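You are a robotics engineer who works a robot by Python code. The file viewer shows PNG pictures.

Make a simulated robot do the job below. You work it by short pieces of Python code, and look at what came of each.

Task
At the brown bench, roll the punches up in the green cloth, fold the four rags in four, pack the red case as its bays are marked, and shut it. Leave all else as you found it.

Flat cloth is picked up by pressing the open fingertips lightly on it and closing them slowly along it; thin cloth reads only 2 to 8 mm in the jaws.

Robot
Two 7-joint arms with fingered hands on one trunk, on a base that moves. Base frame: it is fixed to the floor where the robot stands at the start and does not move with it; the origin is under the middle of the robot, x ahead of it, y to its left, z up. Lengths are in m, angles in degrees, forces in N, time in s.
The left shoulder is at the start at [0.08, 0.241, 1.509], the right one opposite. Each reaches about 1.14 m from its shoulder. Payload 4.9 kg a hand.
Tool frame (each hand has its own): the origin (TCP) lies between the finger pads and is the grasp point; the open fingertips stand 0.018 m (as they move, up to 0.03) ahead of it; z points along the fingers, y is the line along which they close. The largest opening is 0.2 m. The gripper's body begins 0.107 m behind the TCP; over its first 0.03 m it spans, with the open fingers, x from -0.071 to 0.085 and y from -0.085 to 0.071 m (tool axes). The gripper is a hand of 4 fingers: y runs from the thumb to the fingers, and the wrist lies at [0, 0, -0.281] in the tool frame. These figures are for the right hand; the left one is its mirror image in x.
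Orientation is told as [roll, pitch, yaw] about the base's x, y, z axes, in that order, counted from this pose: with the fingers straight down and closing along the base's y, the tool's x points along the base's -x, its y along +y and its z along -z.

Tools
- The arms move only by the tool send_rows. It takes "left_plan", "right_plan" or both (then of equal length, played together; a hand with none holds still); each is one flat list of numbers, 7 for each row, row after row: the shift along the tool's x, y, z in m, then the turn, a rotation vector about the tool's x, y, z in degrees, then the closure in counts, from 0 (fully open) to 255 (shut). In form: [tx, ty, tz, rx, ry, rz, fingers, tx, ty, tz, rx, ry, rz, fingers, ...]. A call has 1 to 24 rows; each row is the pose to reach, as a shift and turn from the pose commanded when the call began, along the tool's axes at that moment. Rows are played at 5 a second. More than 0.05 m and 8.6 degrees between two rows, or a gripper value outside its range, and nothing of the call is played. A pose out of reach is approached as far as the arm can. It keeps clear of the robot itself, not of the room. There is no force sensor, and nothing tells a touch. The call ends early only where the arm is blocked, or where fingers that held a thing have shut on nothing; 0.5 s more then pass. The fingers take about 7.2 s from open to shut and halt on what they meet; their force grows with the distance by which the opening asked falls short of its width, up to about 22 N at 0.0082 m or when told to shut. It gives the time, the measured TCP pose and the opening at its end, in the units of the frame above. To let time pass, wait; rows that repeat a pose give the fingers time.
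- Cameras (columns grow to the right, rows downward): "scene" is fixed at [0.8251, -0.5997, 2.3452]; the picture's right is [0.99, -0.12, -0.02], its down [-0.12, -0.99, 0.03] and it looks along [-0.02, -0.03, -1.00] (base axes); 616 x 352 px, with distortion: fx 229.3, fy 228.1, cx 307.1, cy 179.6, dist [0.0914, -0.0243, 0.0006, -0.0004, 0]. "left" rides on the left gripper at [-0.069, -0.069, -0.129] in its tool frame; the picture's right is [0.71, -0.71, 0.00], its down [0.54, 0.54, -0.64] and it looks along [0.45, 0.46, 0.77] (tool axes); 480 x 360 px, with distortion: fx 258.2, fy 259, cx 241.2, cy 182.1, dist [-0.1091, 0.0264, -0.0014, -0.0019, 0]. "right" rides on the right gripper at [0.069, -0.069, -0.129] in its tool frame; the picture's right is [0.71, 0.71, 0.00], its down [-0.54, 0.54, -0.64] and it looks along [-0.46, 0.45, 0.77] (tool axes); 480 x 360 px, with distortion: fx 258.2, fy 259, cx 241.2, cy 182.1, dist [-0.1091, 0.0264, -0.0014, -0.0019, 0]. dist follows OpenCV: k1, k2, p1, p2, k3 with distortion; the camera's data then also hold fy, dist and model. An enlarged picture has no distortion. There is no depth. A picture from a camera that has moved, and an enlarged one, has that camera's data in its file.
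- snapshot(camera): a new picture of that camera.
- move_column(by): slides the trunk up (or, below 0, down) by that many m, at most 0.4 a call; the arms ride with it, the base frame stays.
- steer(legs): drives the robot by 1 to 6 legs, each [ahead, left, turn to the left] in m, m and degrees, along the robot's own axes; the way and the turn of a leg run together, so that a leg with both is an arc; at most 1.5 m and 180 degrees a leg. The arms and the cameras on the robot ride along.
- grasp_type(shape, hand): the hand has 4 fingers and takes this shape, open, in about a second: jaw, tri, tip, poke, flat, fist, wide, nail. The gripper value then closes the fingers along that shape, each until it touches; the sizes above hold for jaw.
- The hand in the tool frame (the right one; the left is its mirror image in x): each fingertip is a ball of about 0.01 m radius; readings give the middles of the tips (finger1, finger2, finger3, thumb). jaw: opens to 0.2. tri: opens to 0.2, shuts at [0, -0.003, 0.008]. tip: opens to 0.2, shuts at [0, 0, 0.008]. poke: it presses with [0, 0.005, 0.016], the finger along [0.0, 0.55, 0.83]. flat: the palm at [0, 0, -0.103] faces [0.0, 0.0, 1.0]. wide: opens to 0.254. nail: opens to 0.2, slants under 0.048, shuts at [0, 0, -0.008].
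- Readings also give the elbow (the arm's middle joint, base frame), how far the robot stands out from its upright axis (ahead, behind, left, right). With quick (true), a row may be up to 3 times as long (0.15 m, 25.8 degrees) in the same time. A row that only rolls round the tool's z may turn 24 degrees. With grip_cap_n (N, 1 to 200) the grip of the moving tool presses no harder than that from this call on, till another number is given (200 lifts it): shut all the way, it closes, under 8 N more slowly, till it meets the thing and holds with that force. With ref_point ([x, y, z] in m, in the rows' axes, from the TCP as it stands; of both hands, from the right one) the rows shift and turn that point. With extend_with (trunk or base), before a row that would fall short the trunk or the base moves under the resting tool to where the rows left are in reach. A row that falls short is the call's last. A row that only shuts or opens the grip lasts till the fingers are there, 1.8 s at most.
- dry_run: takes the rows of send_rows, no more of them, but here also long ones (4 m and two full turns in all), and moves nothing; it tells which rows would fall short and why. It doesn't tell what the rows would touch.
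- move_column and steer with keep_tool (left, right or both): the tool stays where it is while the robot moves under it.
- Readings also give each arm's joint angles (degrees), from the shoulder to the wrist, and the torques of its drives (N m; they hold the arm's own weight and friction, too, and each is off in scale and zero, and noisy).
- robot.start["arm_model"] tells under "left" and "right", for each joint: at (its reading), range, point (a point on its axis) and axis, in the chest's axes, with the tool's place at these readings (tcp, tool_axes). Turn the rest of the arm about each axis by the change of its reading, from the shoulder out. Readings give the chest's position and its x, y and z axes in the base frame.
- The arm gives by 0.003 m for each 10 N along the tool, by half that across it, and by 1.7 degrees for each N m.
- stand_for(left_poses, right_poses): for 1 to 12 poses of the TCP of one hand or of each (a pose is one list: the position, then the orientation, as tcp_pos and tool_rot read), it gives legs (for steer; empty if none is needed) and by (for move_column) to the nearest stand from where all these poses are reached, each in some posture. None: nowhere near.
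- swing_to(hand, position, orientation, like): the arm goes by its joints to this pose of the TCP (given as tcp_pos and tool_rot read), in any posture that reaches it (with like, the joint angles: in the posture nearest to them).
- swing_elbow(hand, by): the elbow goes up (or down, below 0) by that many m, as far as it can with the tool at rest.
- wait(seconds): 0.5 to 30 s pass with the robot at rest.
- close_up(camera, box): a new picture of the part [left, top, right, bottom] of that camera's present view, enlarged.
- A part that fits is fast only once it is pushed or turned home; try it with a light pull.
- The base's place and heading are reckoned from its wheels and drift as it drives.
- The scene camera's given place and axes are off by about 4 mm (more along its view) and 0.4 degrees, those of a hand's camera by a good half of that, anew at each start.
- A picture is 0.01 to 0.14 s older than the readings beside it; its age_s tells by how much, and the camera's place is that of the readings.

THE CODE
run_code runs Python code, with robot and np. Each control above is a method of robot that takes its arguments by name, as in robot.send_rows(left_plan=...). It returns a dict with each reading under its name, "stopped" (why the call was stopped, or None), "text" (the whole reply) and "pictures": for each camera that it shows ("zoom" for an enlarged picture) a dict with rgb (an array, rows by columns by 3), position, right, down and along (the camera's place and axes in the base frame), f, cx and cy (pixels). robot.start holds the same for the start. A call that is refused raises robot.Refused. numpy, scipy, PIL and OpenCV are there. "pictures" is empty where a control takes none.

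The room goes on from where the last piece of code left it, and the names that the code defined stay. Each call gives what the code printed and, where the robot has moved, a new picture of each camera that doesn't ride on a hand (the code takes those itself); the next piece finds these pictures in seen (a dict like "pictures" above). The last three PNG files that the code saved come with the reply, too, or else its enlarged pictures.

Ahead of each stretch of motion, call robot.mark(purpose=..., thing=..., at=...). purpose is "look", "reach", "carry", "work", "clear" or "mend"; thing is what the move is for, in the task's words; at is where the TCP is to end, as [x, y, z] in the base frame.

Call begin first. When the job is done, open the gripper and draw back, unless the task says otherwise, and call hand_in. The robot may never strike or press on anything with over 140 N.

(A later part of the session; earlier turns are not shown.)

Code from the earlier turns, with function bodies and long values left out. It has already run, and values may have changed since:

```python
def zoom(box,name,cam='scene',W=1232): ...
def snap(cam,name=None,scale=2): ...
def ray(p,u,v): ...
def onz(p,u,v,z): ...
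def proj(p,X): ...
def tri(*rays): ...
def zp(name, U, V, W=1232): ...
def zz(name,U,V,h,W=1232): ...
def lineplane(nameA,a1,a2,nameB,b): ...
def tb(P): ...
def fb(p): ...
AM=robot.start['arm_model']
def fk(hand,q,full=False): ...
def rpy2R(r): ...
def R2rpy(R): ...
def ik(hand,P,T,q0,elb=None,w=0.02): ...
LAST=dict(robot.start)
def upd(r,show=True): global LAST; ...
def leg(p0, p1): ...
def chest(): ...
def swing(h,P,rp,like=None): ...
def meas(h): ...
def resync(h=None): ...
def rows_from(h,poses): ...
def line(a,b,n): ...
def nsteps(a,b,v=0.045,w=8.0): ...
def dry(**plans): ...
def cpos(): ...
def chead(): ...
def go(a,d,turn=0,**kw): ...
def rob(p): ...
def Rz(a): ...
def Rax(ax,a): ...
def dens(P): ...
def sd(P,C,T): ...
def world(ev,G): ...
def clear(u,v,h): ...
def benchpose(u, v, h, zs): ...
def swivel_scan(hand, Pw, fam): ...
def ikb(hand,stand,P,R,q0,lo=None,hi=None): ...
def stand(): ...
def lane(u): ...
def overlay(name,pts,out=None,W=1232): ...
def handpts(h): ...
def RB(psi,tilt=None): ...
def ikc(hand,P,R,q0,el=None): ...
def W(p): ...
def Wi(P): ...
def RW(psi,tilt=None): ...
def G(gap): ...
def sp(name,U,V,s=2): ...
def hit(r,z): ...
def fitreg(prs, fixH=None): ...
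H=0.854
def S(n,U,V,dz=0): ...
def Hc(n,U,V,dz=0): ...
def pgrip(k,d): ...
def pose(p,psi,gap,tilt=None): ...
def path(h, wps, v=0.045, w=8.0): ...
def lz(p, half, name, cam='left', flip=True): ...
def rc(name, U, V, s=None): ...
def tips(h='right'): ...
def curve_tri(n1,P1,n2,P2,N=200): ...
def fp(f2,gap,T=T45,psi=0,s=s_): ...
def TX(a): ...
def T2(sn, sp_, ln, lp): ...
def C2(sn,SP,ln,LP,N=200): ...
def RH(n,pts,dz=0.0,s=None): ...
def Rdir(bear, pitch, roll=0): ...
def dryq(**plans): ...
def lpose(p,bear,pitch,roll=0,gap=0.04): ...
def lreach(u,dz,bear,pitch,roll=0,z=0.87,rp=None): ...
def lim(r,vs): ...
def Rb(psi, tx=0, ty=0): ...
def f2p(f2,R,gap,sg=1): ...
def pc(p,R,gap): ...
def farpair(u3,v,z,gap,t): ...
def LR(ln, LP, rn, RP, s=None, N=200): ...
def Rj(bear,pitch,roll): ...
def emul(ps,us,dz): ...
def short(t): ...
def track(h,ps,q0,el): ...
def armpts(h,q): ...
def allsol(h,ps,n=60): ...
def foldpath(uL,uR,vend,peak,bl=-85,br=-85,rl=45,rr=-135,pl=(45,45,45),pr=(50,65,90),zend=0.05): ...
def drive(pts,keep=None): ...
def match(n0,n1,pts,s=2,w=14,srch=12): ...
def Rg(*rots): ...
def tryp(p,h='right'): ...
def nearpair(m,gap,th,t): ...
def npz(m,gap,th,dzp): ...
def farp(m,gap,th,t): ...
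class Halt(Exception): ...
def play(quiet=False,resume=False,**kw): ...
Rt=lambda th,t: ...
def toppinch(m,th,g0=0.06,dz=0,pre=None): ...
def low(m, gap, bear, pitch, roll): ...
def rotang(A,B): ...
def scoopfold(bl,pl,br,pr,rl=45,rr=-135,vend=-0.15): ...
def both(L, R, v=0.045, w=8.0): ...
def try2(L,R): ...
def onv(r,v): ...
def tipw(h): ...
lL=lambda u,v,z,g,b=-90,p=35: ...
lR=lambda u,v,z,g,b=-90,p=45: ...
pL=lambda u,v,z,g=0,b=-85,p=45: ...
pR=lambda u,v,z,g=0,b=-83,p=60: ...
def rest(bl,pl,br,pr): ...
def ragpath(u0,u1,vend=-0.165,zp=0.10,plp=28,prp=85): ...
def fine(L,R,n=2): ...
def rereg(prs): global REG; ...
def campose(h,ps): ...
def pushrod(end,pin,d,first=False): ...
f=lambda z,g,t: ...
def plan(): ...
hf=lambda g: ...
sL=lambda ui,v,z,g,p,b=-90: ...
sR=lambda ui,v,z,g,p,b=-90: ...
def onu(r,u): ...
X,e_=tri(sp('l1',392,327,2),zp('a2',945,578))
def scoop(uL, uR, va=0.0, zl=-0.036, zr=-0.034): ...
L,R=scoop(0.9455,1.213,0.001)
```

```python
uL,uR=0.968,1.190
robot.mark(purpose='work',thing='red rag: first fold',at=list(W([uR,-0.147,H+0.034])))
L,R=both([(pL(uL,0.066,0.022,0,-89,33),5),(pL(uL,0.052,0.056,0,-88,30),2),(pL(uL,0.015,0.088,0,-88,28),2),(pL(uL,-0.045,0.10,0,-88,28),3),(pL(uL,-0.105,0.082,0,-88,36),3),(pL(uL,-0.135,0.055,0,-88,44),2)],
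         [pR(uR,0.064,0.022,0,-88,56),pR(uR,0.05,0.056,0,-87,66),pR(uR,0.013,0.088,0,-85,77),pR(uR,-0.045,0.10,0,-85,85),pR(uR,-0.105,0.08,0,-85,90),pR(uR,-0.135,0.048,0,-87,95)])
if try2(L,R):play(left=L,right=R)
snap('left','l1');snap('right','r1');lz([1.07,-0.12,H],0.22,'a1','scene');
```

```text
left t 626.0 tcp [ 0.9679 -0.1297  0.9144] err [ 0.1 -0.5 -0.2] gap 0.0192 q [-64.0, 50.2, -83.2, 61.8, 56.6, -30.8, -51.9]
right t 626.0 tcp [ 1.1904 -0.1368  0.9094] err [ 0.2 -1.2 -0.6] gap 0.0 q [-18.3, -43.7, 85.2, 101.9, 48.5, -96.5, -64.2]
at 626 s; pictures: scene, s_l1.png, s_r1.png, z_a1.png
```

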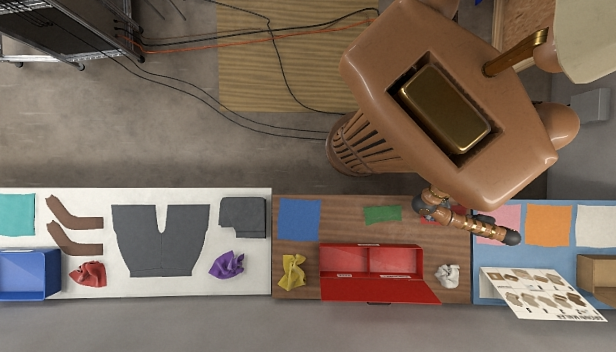

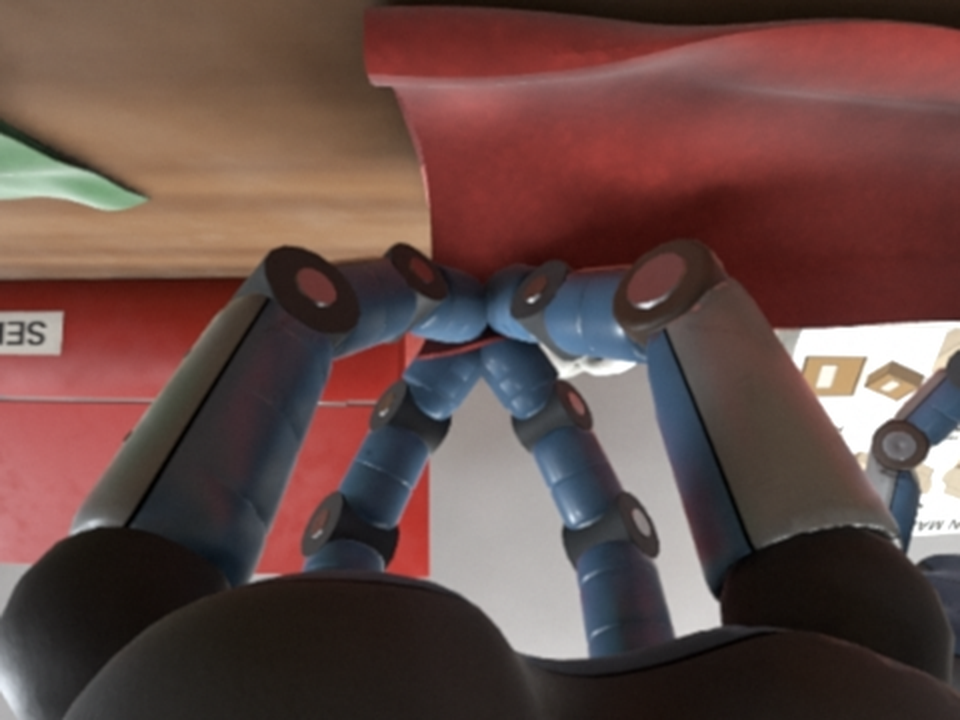

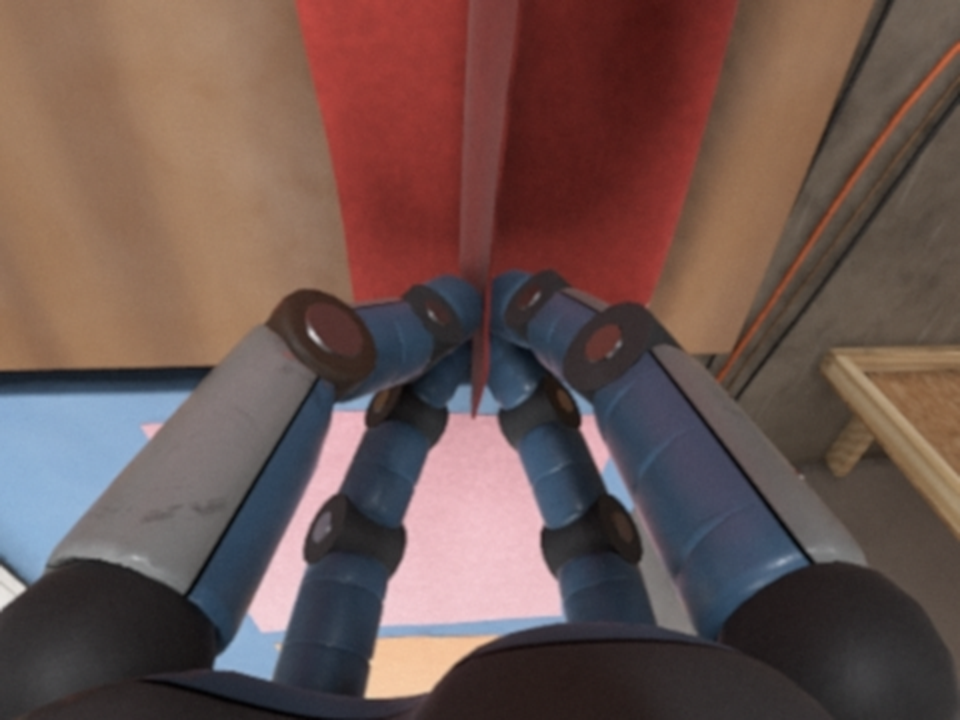

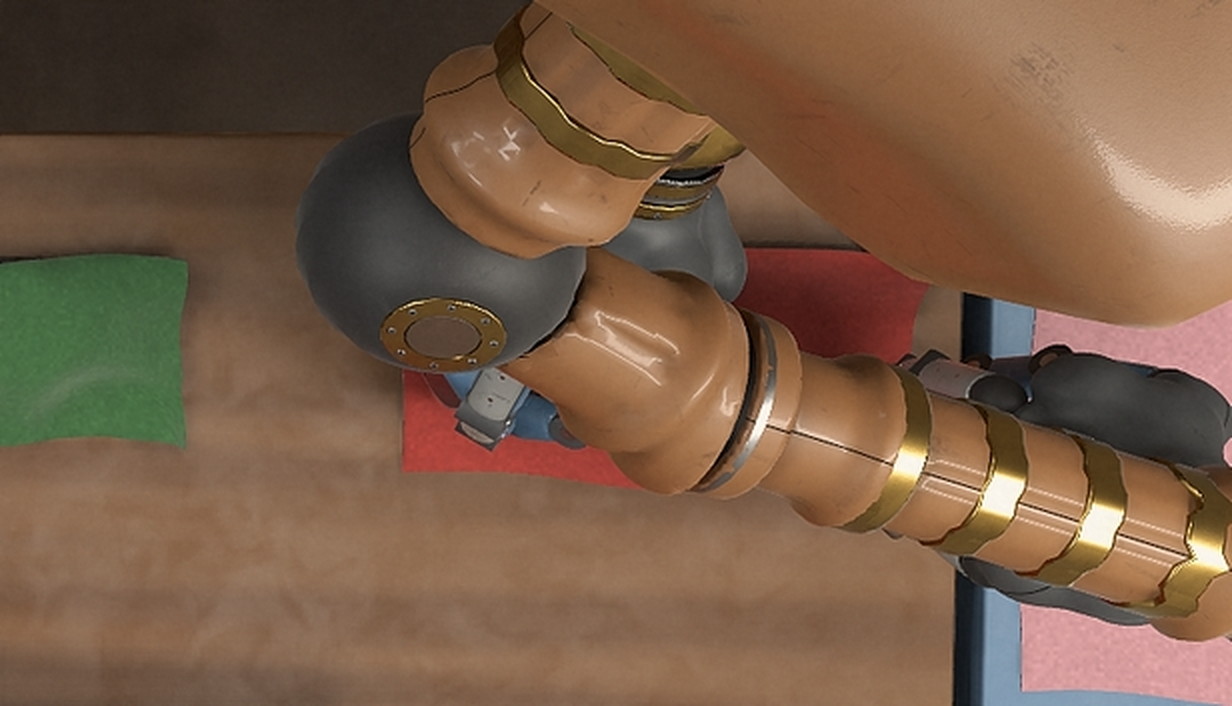

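```python
snap('scene','sc'); lz([1.08,-0.1,H],0.22,'a1','scene'); snap('right','r1')
print(tipw('left'),tipw('right'),LAST['left_finger_gap'],LAST['right_finger_gap'])
```

```text
[[ 0.9603 -0.1267  0.0511]
 [ 0.96   -0.1391  0.0648]
 [ 0.9767 -0.1375  0.0634]
 [ 0.978  -0.1253  0.0497]] [[ 1.1817 -0.1263  0.0437]
 [ 1.1965 -0.126   0.046 ]
 [ 1.1973 -0.1461  0.0438]
 [ 1.183  -0.1437  0.0442]] 0.0192 0.0
at 626 s; pictures: s_sc.png, z_a1.png, s_r1.png
```

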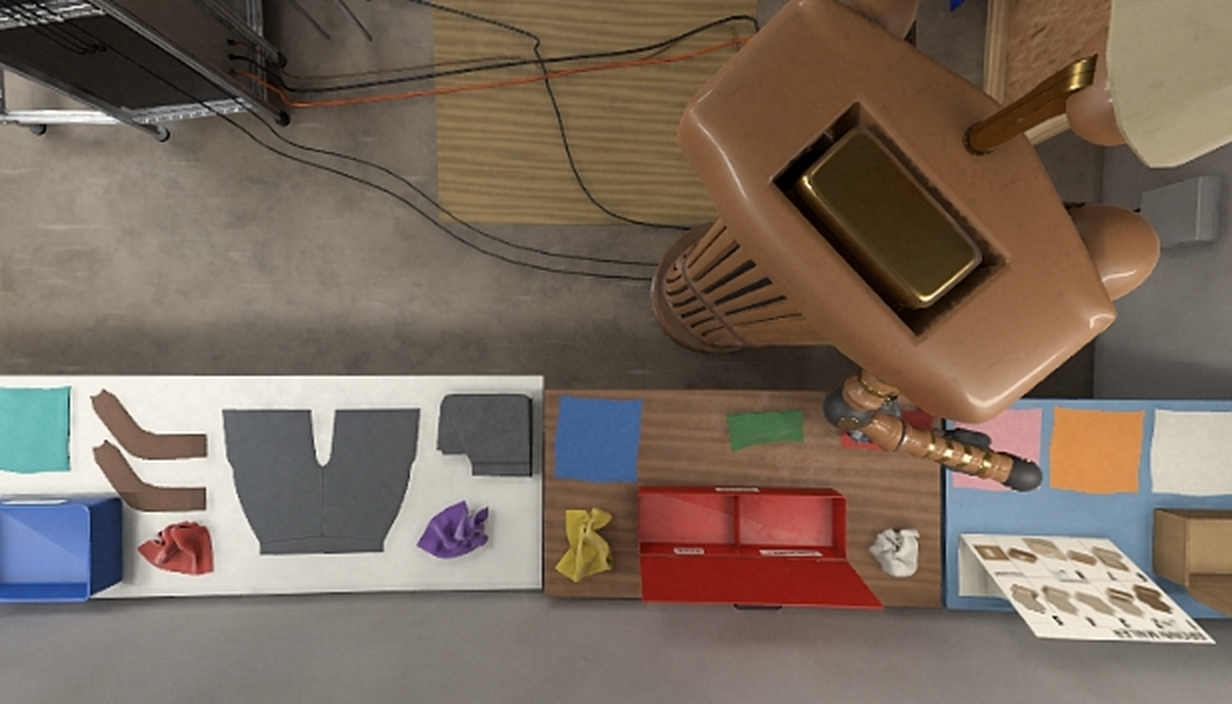

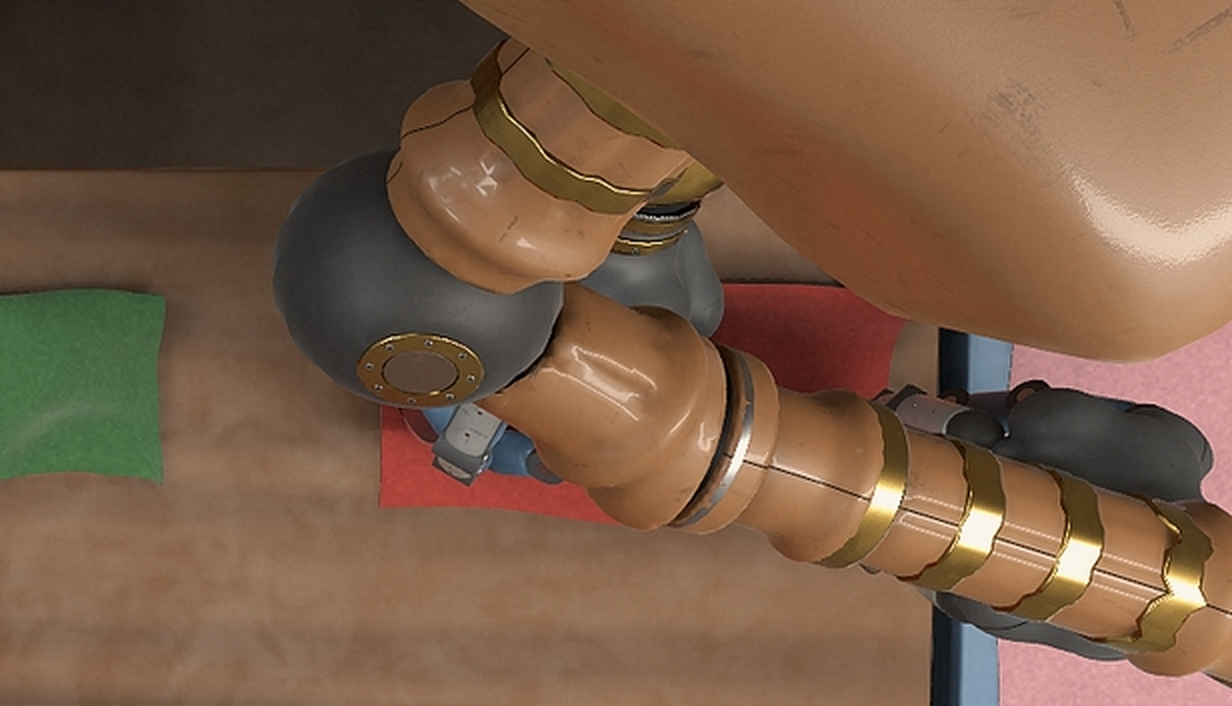

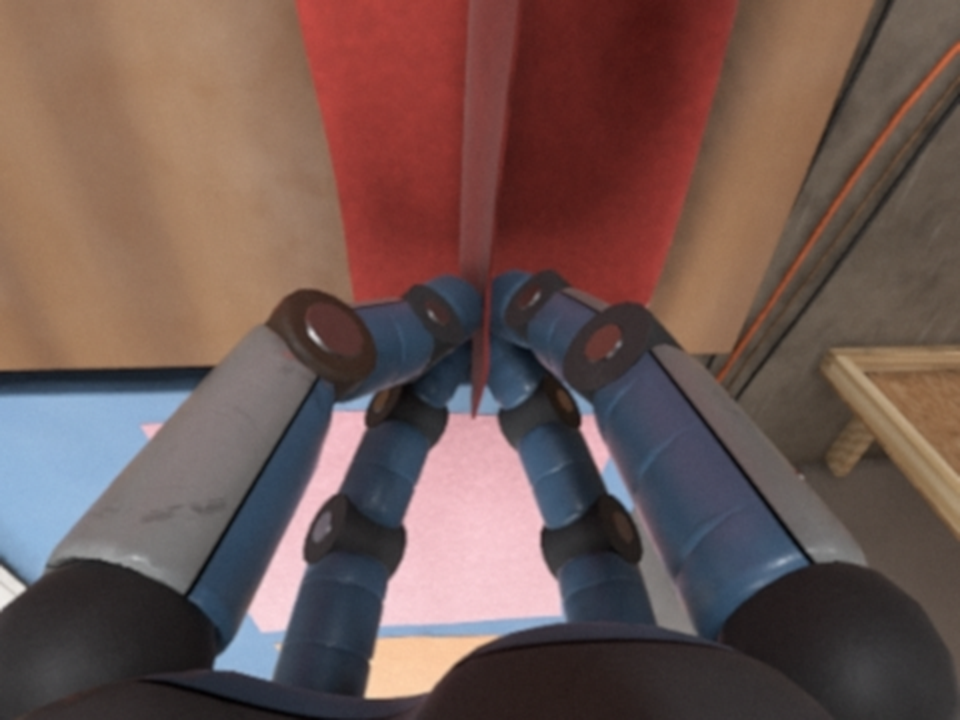

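```python
L,R=both([(pL(0.968,-0.156,0.04,0,-88,47),3)],[pR(1.19,-0.153,0.026,0,-87,97)])
if try2(L,R):
    robot.mark(purpose='work',thing='red rag',at=[float(x) for x in R[-1][0]])
    play(left=L,right=R,resume=True)
snap('left','l1');snap('right','r1');lz([1.08,-0.1,H],0.22,'a1','scene')
print(tipw('left'),tipw('right'))
```

```text
left t 627.2 tcp [ 0.9678 -0.1516  0.8993] err [-0.1 -1.  -0.6] gap 0.0192 q [-70.8, 52.6, -81.7, 53.0, 62.1, -31.2, -55.2]
right t 627.2 tcp [ 1.1901 -0.1553  0.8872] err [-0.1 -1.3 -0.7] gap 0.0 q [-20.5, -44.0, 86.7, 95.6, 50.2, -94.1, -67.5]
[[ 0.9601 -0.148   0.0362]
 [ 0.9598 -0.1612  0.0492]
 [ 0.9765 -0.1596  0.0478]
 [ 0.9779 -0.1466  0.0348]] [[ 1.1813 -0.1444  0.0219]
 [ 1.1962 -0.1442  0.0241]
 [ 1.1969 -0.1642  0.0213]
 [ 1.1827 -0.1618  0.0219]]
at 627 s; pictures: scene, s_l1.png, s_r1.png, z_a1.png
```

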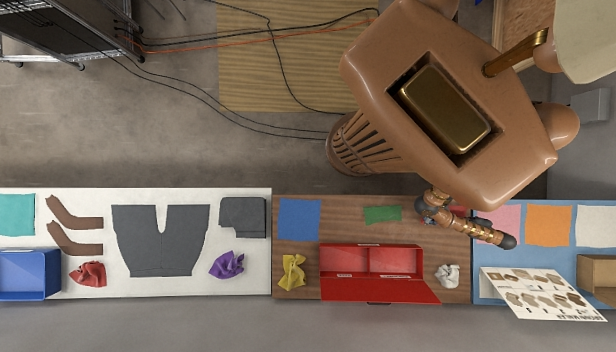

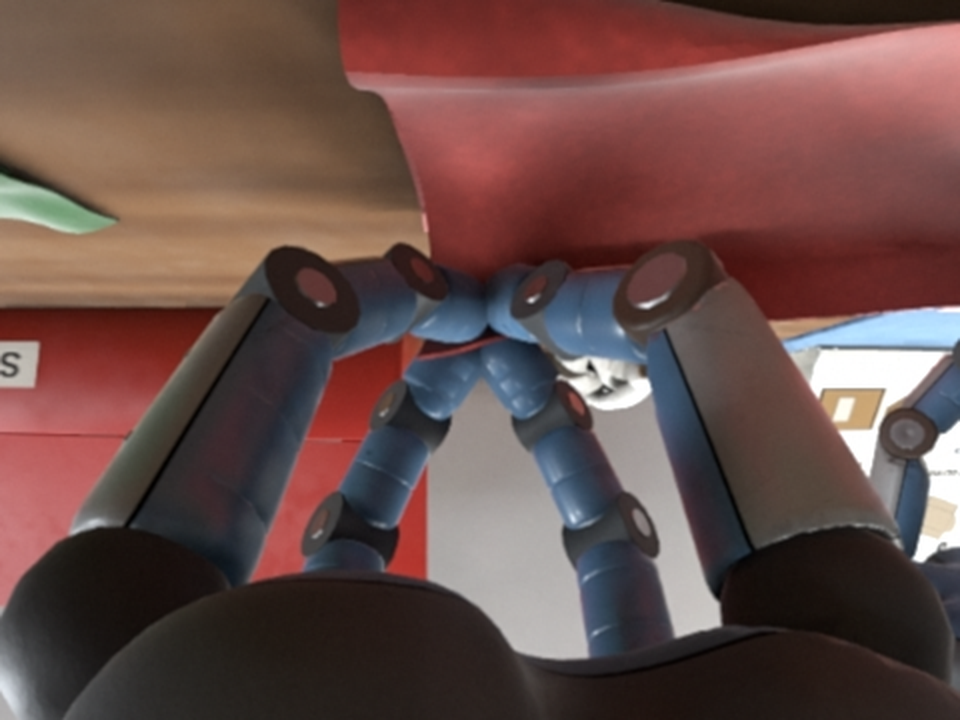

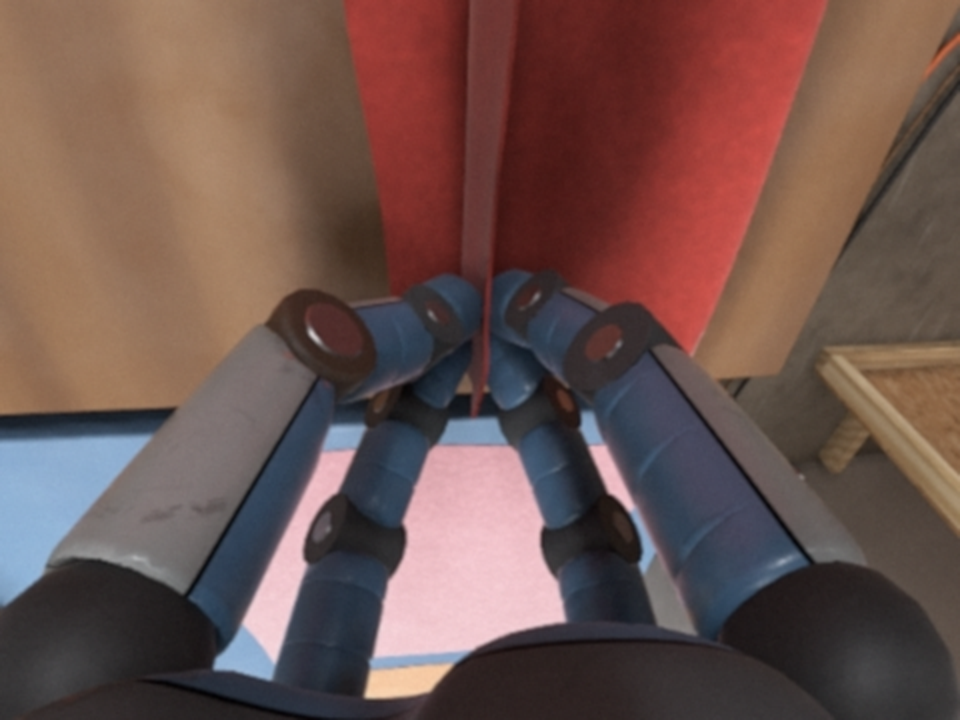

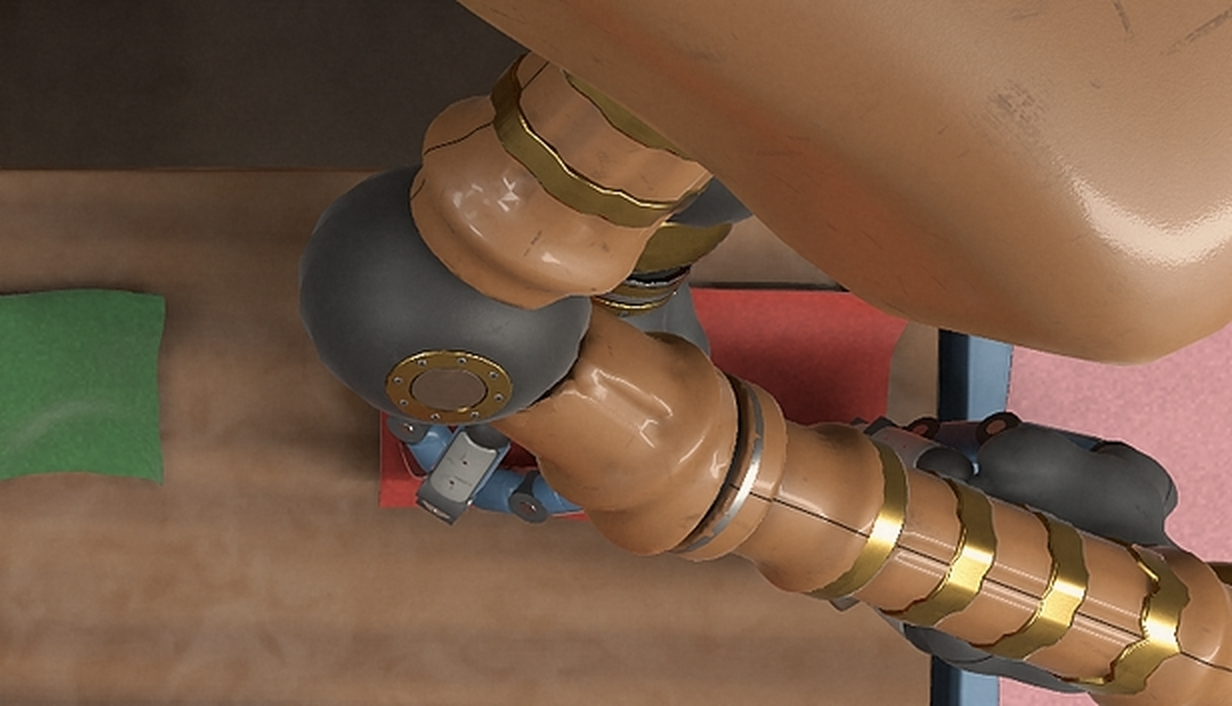

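```python
for p in [(382,506,0),(700,290,0.008),(850,292,0.008),(908,325,0.0),(700,171,0)]:print(p,S('a1',*p).round(4))
RH('r1',[(825,0,0.008),(760,180,0.008),(695,355,0.008),(345,0),(368,150),(390,290),(960,25),(800,360)],s=2)
```

```text
(382, 506, 0) [ 0.9476 -0.1819  0.854 ]
(700, 290, 0.008) [ 1.1099 -0.0635  0.862 ]
(850, 292, 0.008) [ 1.189  -0.0642  0.862 ]
(908, 325, 0.0) [ 1.2252 -0.083   0.854 ]
(700, 171, 0) [ 1.1132 -0.0007  0.854 ]
(825, 0, 0.008) [ 1.0925 -0.0596]
(760, 180, 0.008) [ 1.1446 -0.0603]
(695, 355, 0.008) [ 1.2191 -0.0603]
(345, 0) [ 1.1016 -0.1908]
(368, 150) [ 1.1407 -0.1877]
(390, 290) [ 1.1901 -0.1839]
(960, 25) [ 1.0947 -0.0022]
(800, 360) [1.2313 0.003 ]
at 627 s; pictures: none, as the robot has not moved
```

```python
Lw=[(lL(0.968,-0.151,0.035,0.036,-88,47),7),(lL(0.968,-0.157,0.05,0.042,-88,46),2),(lL(0.968,-0.145,0.09,0.05,-88,40),2),pL(0.95,0.0,0.14,0.08,-87,40),pL(0.93,0.22,0.19,0.1,-85,55)]
Rw=[lR(1.19,-0.145,0.024,0.036,-87,97),lR(1.19,-0.148,0.045,0.042,-87,97),lR(1.19,-0.148,0.085,0.05,-87,95),lR(1.19,-0.12,0.12,0.08,-87,92),lR(1.19,-0.09,0.14,0.1,-88,90)]
L,R=both(Lw,Rw)
print(len(L))
if try2(L,R):
    robot.mark(purpose='clear',thing='red rag',at=[float(x) for x in R[-1][0]])
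    play(left=L,right=R,resume=True)
    snap('left','l1');snap('right','r1');lz([1.08,-0.1,H],0.22,'a1','scene')
```

```text
21
left t 632.6 tcp [0.9288 0.226  1.0504] err [-0.6  1.5 -0.2] gap 0.099 q [-7.7, 52.5, -104.6, 125.3, 47.5, -65.7, -38.8]
right t 632.6 tcp [ 1.1907 -0.1316  1.0027] err [-0.7  0.6  0.7] gap 0.099 q [-19.0, -47.8, 88.7, 113.3, 49.9, -104.4, -56.5]
at 633 s; pictures: scene, s_l1.png, s_r1.png, z_a1.png
```

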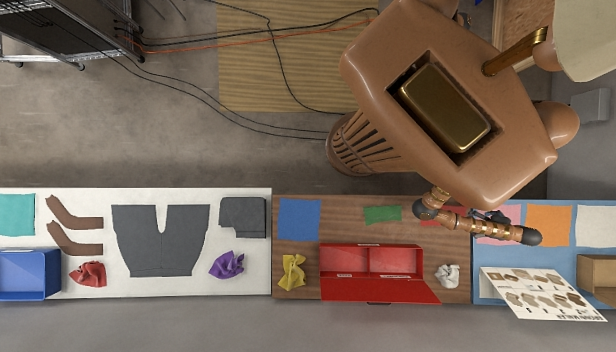

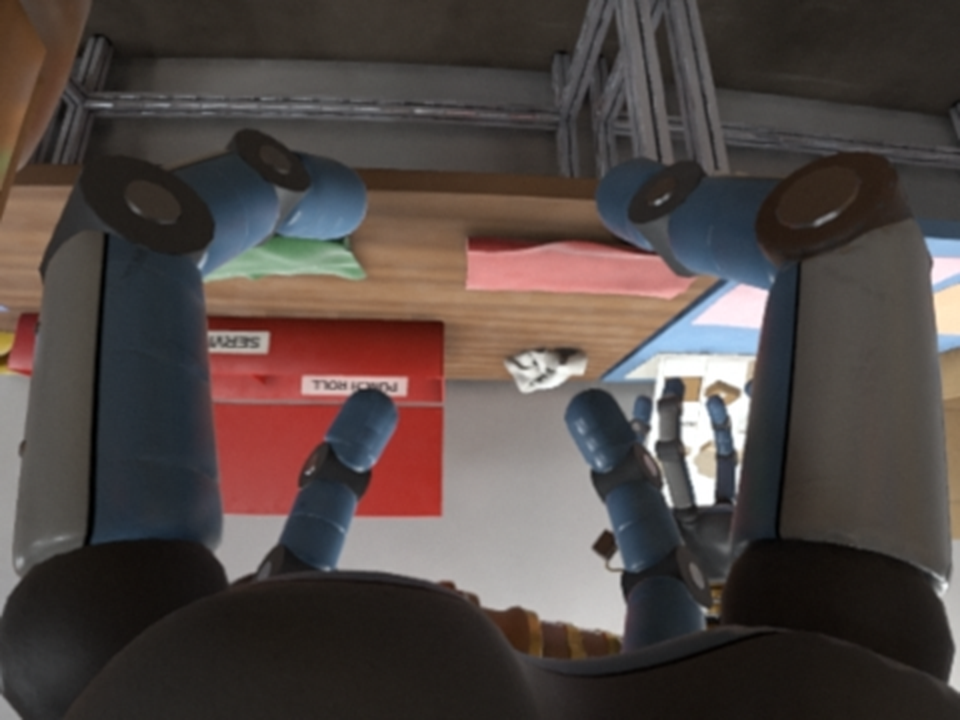

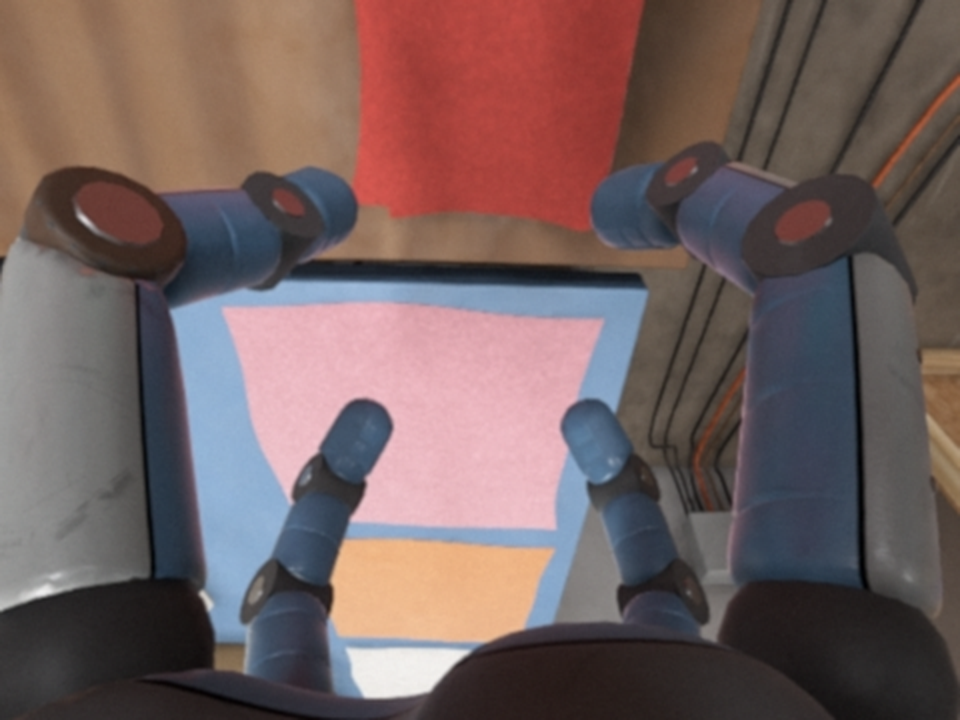

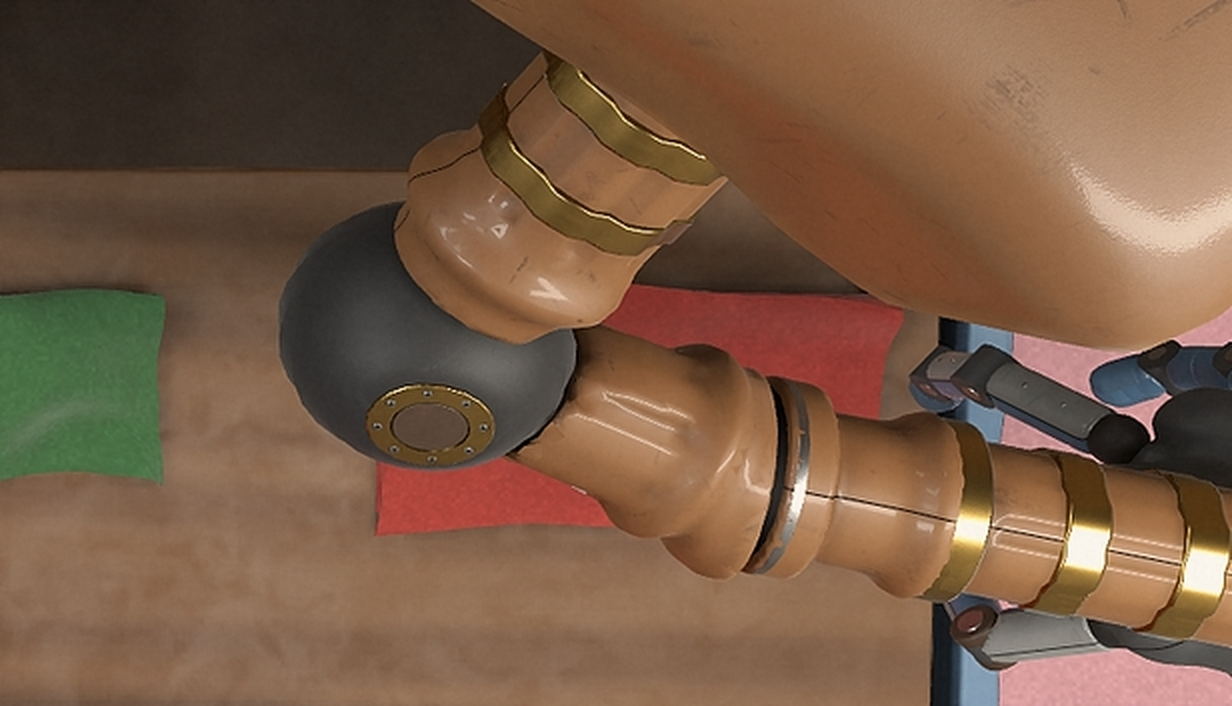

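```python
lz([1.06,-0.12,H],0.18,'l2','left'); lz([1.15,-0.13,H],0.13,'r2','right',flip=False)
for p in [(376,534,0.002),(605,526,0.002),(632,285,0.008),(902,308,0.005),(878,415,0.002)]:print(p,S('a1',*p).round(4))
```

```text
(376, 534, 0.002) [ 0.9437 -0.1966  0.856 ]
(605, 526, 0.002) [ 1.0656 -0.1917  0.856 ]
(632, 285, 0.008) [ 1.074  -0.0609  0.862 ]
(902, 308, 0.005) [ 1.2186 -0.0731  0.859 ]
(878, 415, 0.002) [ 1.2092 -0.1311  0.856 ]
at 633 s; pictures: z_l2.png, z_r2.png
```

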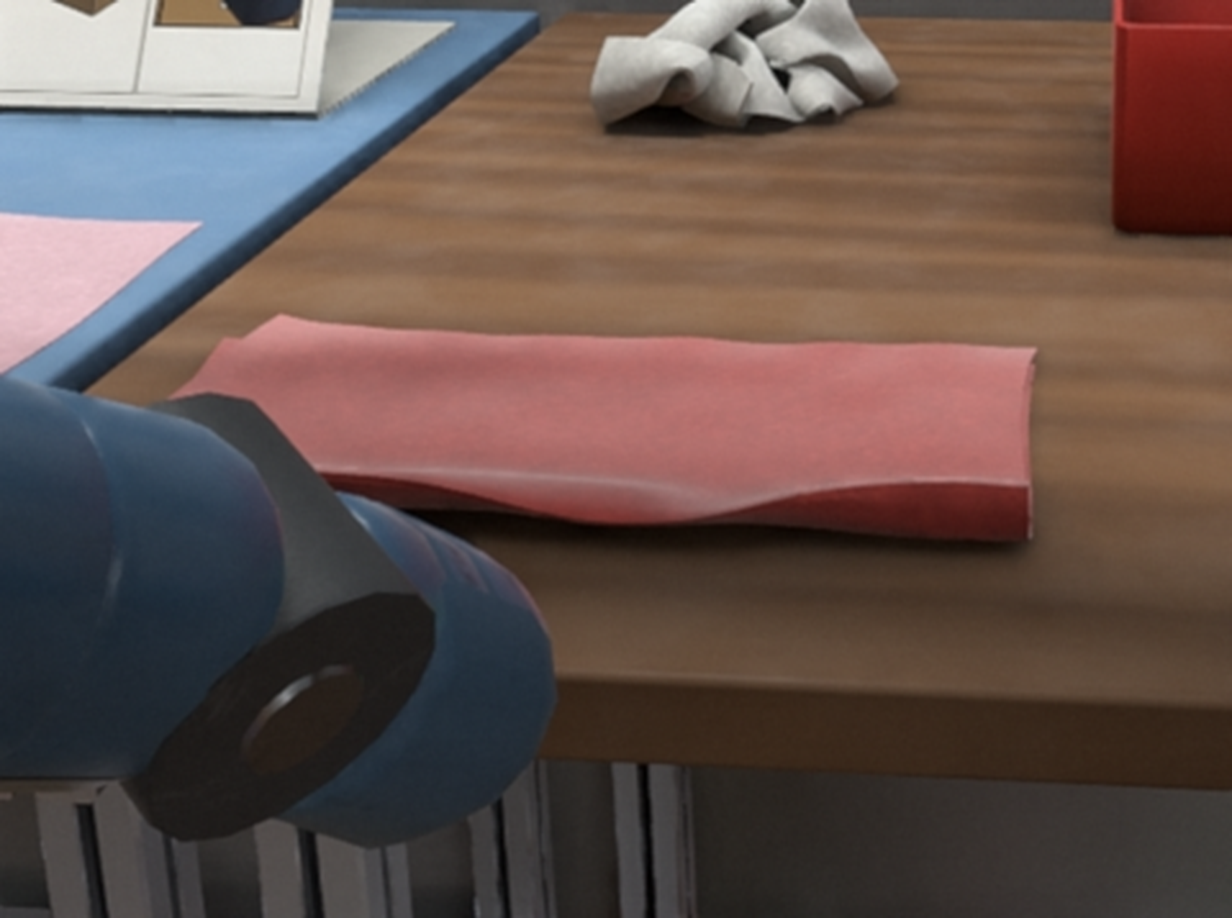

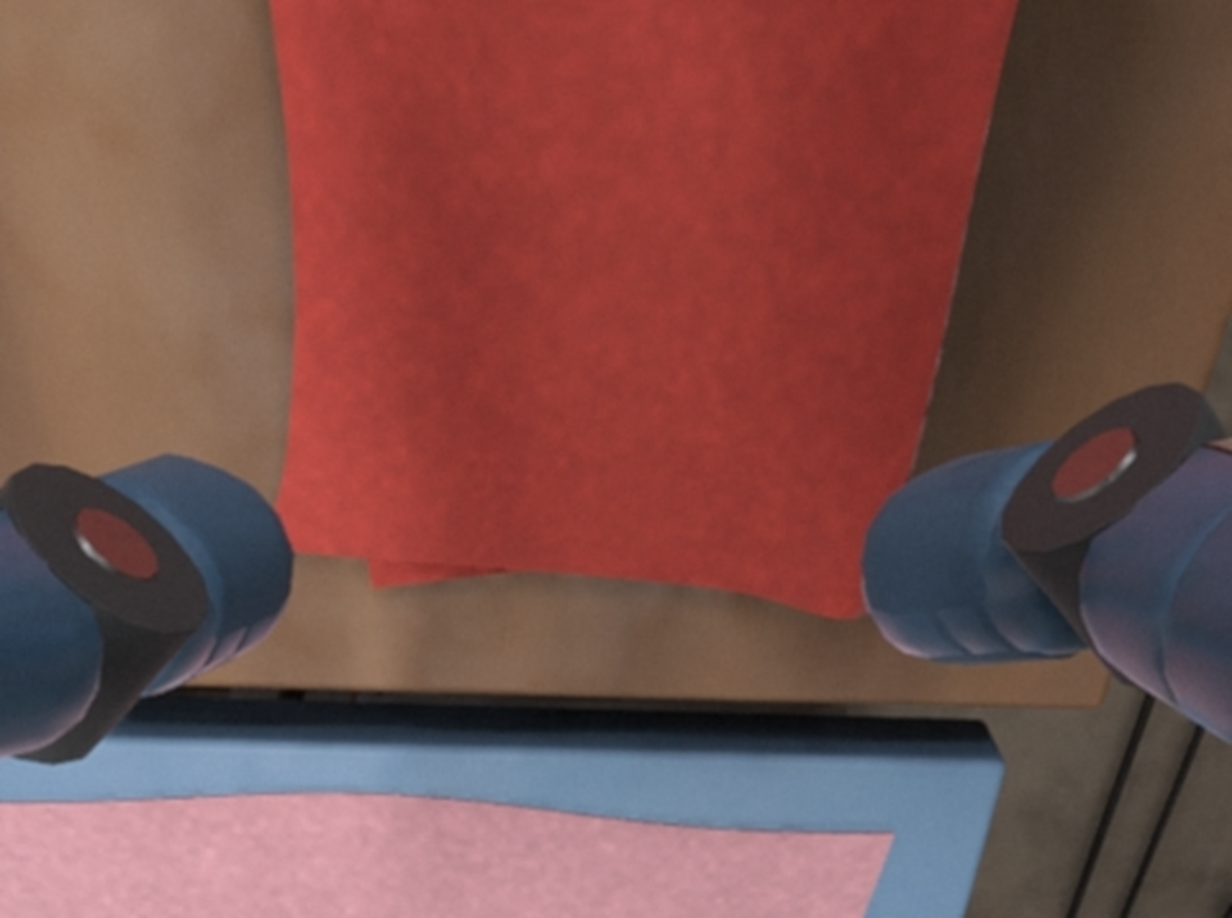

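```python
print(LAST["right joints allow a turn about the tool's z of"], AM['right']['range'])
print(LAST['text'][-600:])
RH('r2',[(372,588),(275,548,0.002),(850,618,0.008),(600,575,0.002),(1015,0,0.01),(270,0)])
for p in [(1030,540),(1034,349),(280,316),(222,339),(620,528)]:print(p,Wi(hit(zp('l2',*p),H)).round(4))
print(onv(zp('l2',1028,484),-0.066),onv(zp('l2',500,470),-0.075))
for th in range(-270,181,45):
    o=[]
    for p in ([0.975,-0.08,H+0.012],[1.08,-0.14,H+0.09],[1.19,-0.08,H+0.035]):
        s=allsol('right',pc(p,Rt(th,0),0),12)
        o.append((round(s[0][0]),s[0][1].round().astype(int).tolist()) if s else None)
    print(th,o)
```

```text
[240.0, -120.0] [[-107.0, 107.0], [-66.0, 124.0], [-147.0, 147.0], [2.0, 147.0], [-164.0, 164.0], [-115.0, 115.0], [-172.0, 172.0]]
06, 0.0073], [0.0002, -0.0593, 0.0081]]
right_joint angles: [-19.0, -47.8, 88.7, 113.3, 49.9, -104.4, -56.5]
right_joint torques: [-1.23, -21.47, 7.28, 6.15, -0.16, -0.21, 0.1]
right_elbow: [1.366, -0.843, 1.208]
left joints allow a turn about the tool's z of: [240.0, -250.0]
right joints allow a turn about the tool's z of: [240.0, -120.0]
trunk travel left (down, up): [-0.527, 0.313]
robot x, y, heading: [1.3127, -0.402, 36.4]
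stands out: [0.51, 0.31, 0.32, 0.84]
chest position: [1.3163, -0.4032, 1.5087]
chest axes: [[0.8057, 0.5923, -0.0007], [-0.5923, 0.8057, 0.0025], [0.002, -0.0016, 1.0]]
(372, 588) [ 1.2164 -0.1825]
(275, 548, 0.002) [ 1.2067 -0.2034]
(850, 618, 0.008) [ 1.2158 -0.0716]
(600, 575, 0.002) [ 1.2103 -0.1295]
(1015, 0, 0.01) [ 1.1016 -0.0629]
(270, 0) [ 1.1071 -0.1921]
(1030, 540) [ 0.9387 -0.0681  0.854 ]
(1034, 349) [ 0.9444 -0.1945  0.854 ]
(280, 316) [ 1.2042 -0.2019  0.854 ]
(222, 339) [ 1.2146 -0.1809  0.854 ]
(620, 528) [ 1.0482 -0.0656  0.854 ]
[ 0.9392 -0.066   0.0173] [ 1.0834 -0.075   0.0108]
-270 [(24, [43, 46, 120, 117, -39, -91, 96]), (27, [57, 78, 120, 113, 114, 69, -89]), (27, [31, 51, 108, 108, 132, 88, -57])]
-225 [(9, [27, 28, 119, 117, 155, 102, -111]), (31, [54, 73, 116, 113, -63, -75, 48]), (32, [36, 62, 115, 108, -56, -78, 70])]
-180 [(23, [53, 58, 124, 117, -47, -80, -5]), (4, [42, 29, 89, 113, 149, 111, -144]), (23, [28, 46, 105, 108, -44, -92, 37])]
-135 [(24, [52, 57, 123, 117, 134, 81, 131]), (0, [81, 103, 147, 113, -80, -33, -58]), (33, [35, 61, 114, 108, -55, -79, -19])]
-90 [(15, [66, 74, 132, 117, 127, 63, 70]), (27, [57, 78, 120, 113, -66, -69, -89]), (17, [-14, -37, 80, 108, -142, 98, -149])]
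-45 [(18, [31, -36, 62, 117, 32, -97, -40]), (25, [59, 81, 122, 113, 112, 66, 44]), (33, [34, 58, 113, 108, -53, -82, -107])]
0 [(25, [50, 55, 122, 117, 136, 83, -2]), (34, [51, 67, 113, 113, 120, 80, 6]), (29, [38, 67, 118, 108, 122, 73, 22])]
45 [(18, [30, -37, 62, 117, 33, -97, -129]), (19, [45, 50, 103, 113, -49, -96, 153]), (17, [49, 82, 130, 108, -67, -56, 147])]
90 [(6, [12, -60, 55, 117, -133, 78, 28]), (25, [59, 81, 122, 113, 112, 65, -91]), (13, [53, 86, 134, 108, -70, -50, 99])]
135 [(26, [47, 51, 121, 117, 138, 86, -134]), (32, [50, 64, 111, 113, -59, -83, 53]), (13, [53, 86, 134, 108, -70, -50, 54])]
180 [(2, [82, 88, 145, 117, 124, 45, 144]), (15, [68, 92, 132, 113, -74, -51, -7]), (5, [23, 20, 89, 108, 159, 108, -119])]
at 633 s; pictures: none, as the robot has not moved
```

```python
P_=lambda u,v,z,g,th:pc([u,v,H+z],Rt(th,0),g)
wp=[P_(1.03,-0.085,0.10,0.07,-65),P_(0.971,-0.077,0.05,0.064,-90),(P_(0.971,-0.077,0.02,0.064,-90),2),(P_(0.971,-0.077,0.0075,0.064,-90),2),(P_(0.970,-0.075,0.0068,0.03,-90),7),(P_(0.969,-0.074,0.0062,0.0,-90),7)]
p=path('right',wp)
def arc2(u0,u1,v0,th0,sg=1,zend=0.035,tilt=45,n=18,r0=None):
    out=[];m=(u0+u1)/2;r=abs(u1-u0)/2
    for a in np.linspace(0,np.pi,n+1)[1:]:
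        s=a/np.pi
        out.append(P_(m-sg*r*np.cos(a),v0-r*np.sin(a)*np.cos(np.radians(tilt))*0.85,0.012+(zend-0.012)*s+r*np.sin(a)*np.sin(np.radians(tilt))*0.9,0,th0+sg*180*s))
    return out
A=arc2(0.969,1.185,-0.075,-90,n=24)
print(len(p),tryp(p),tryp(p[-1:]+A[1::2]))
if tryp(p):
    robot.mark(purpose='reach',thing='red rag',at=[float(x) for x in p[-1][0]])
    play(right=p,resume=True,grip_cap_n=12)
    print(tipw('right'))
    lz([1.02,-0.1,H],0.14,'l2','left');snap('right','r1')
```

```text
["right hand would fall short: row 1 (row 1: the arm would meet the robot's body; short by 0.057 m and 20.0 degrees; another posture of the arm reaches "] right hand would fall short: row 1 (row 1: the arm would meet the robot's body; short by 0.057 m and 20.0 degrees; another posture of the arm reaches the last pose; with extend_with the robot looks for a place from which the rows are in reach)
31 True False
right t 642.9 tcp [ 0.9685 -0.0743  0.8682] err [-0.5 -0.2  0. ] gap 0.0243 q [13.8, -61.3, 52.4, 119.5, 45.4, -76.5, 29.2]
[[ 0.9756 -0.065   0.0111]
 [ 0.9764 -0.0837  0.0112]
 [ 0.9611 -0.0842  0.0111]
 [ 0.9573 -0.0625  0.0091]]
at 643 s; pictures: scene, z_l2.png, s_r1.png
```

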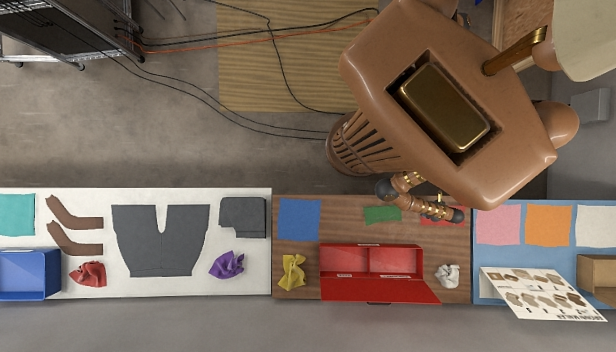

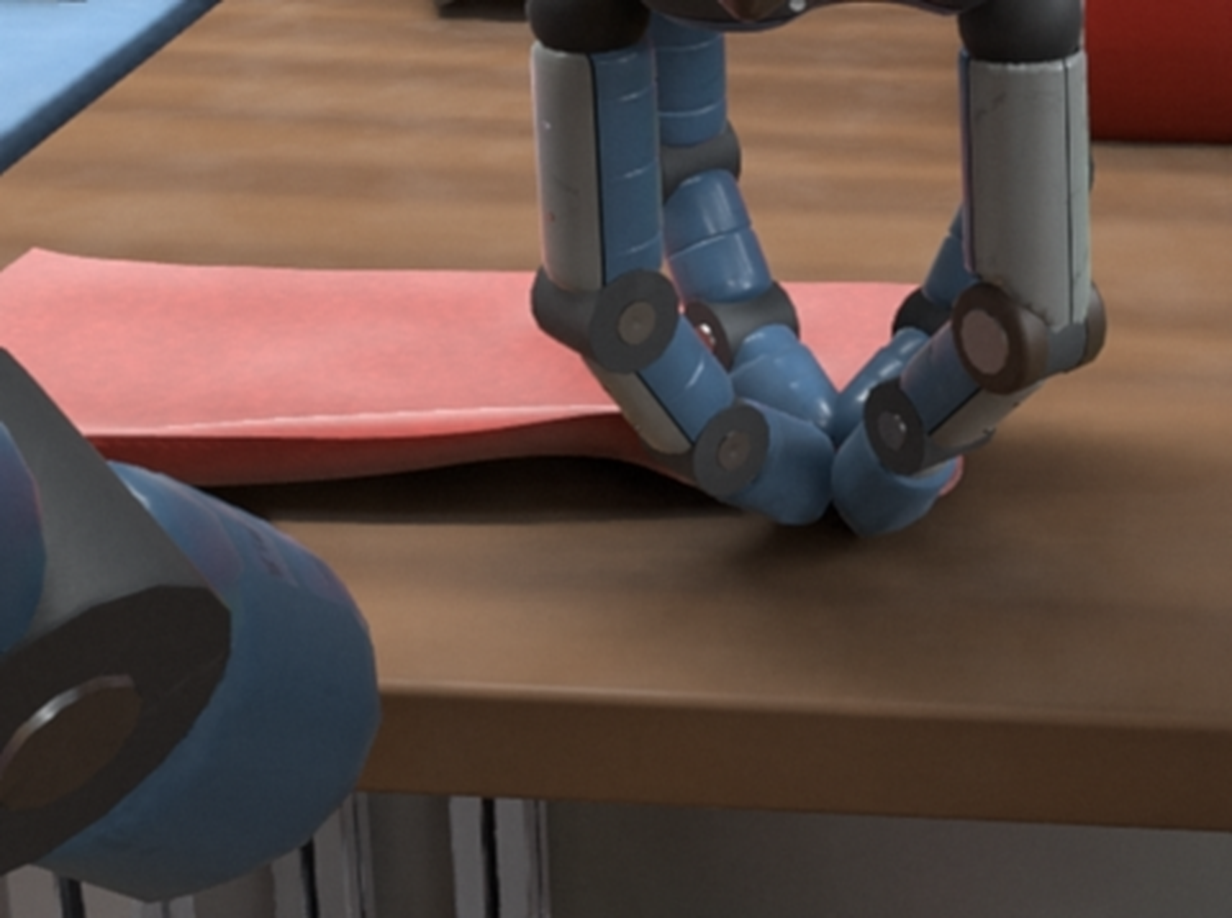

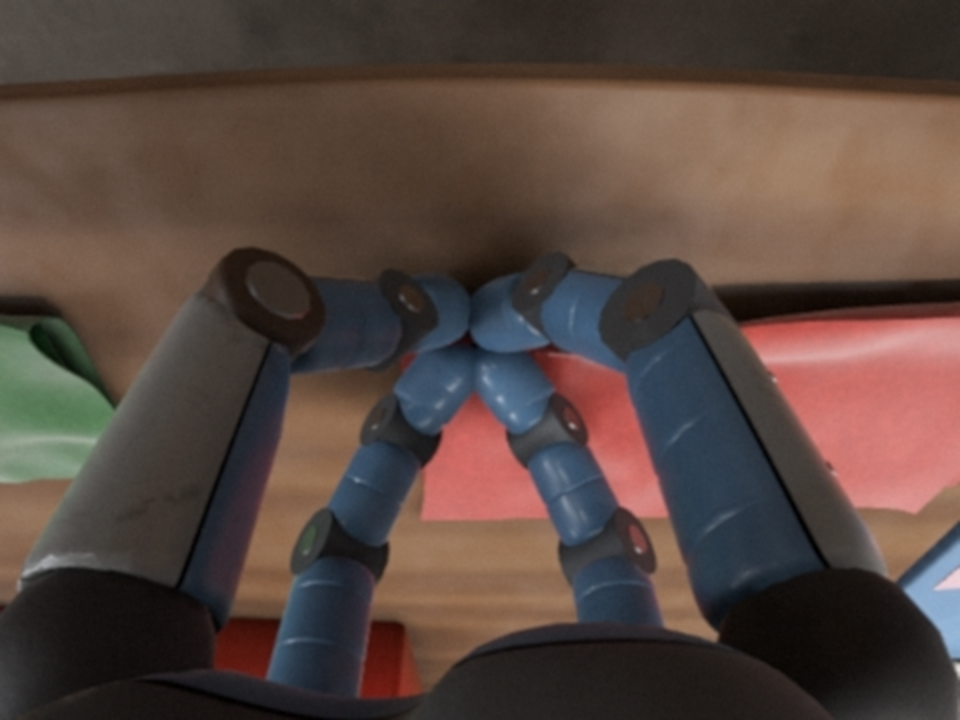

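```python
print(tryp(A))
robot.mark(purpose='work',thing='red rag',at=[float(x) for x in A[-1][0]])
play(right=path('right',[(A[2],4)]),resume=True)
print(tipw('right'))
lz([1.02,-0.1,H+0.01],0.14,'l2','left');snap('right','r1')
```

```text
True
right t 644.3 tcp [ 0.9773 -0.1001  0.9034] err [ 0.1 -0.3  0.2] gap 0.0222 q [13.7, -59.3, 59.5, 120.1, 48.5, -82.9, 3.1]
[[ 0.9803 -0.0888  0.0463]
 [ 0.9867 -0.1052  0.0462]
 [ 0.9743 -0.1122  0.0463]
 [ 0.9644 -0.0937  0.0443]]
at 644 s; pictures: scene, z_l2.png, s_r1.png
```

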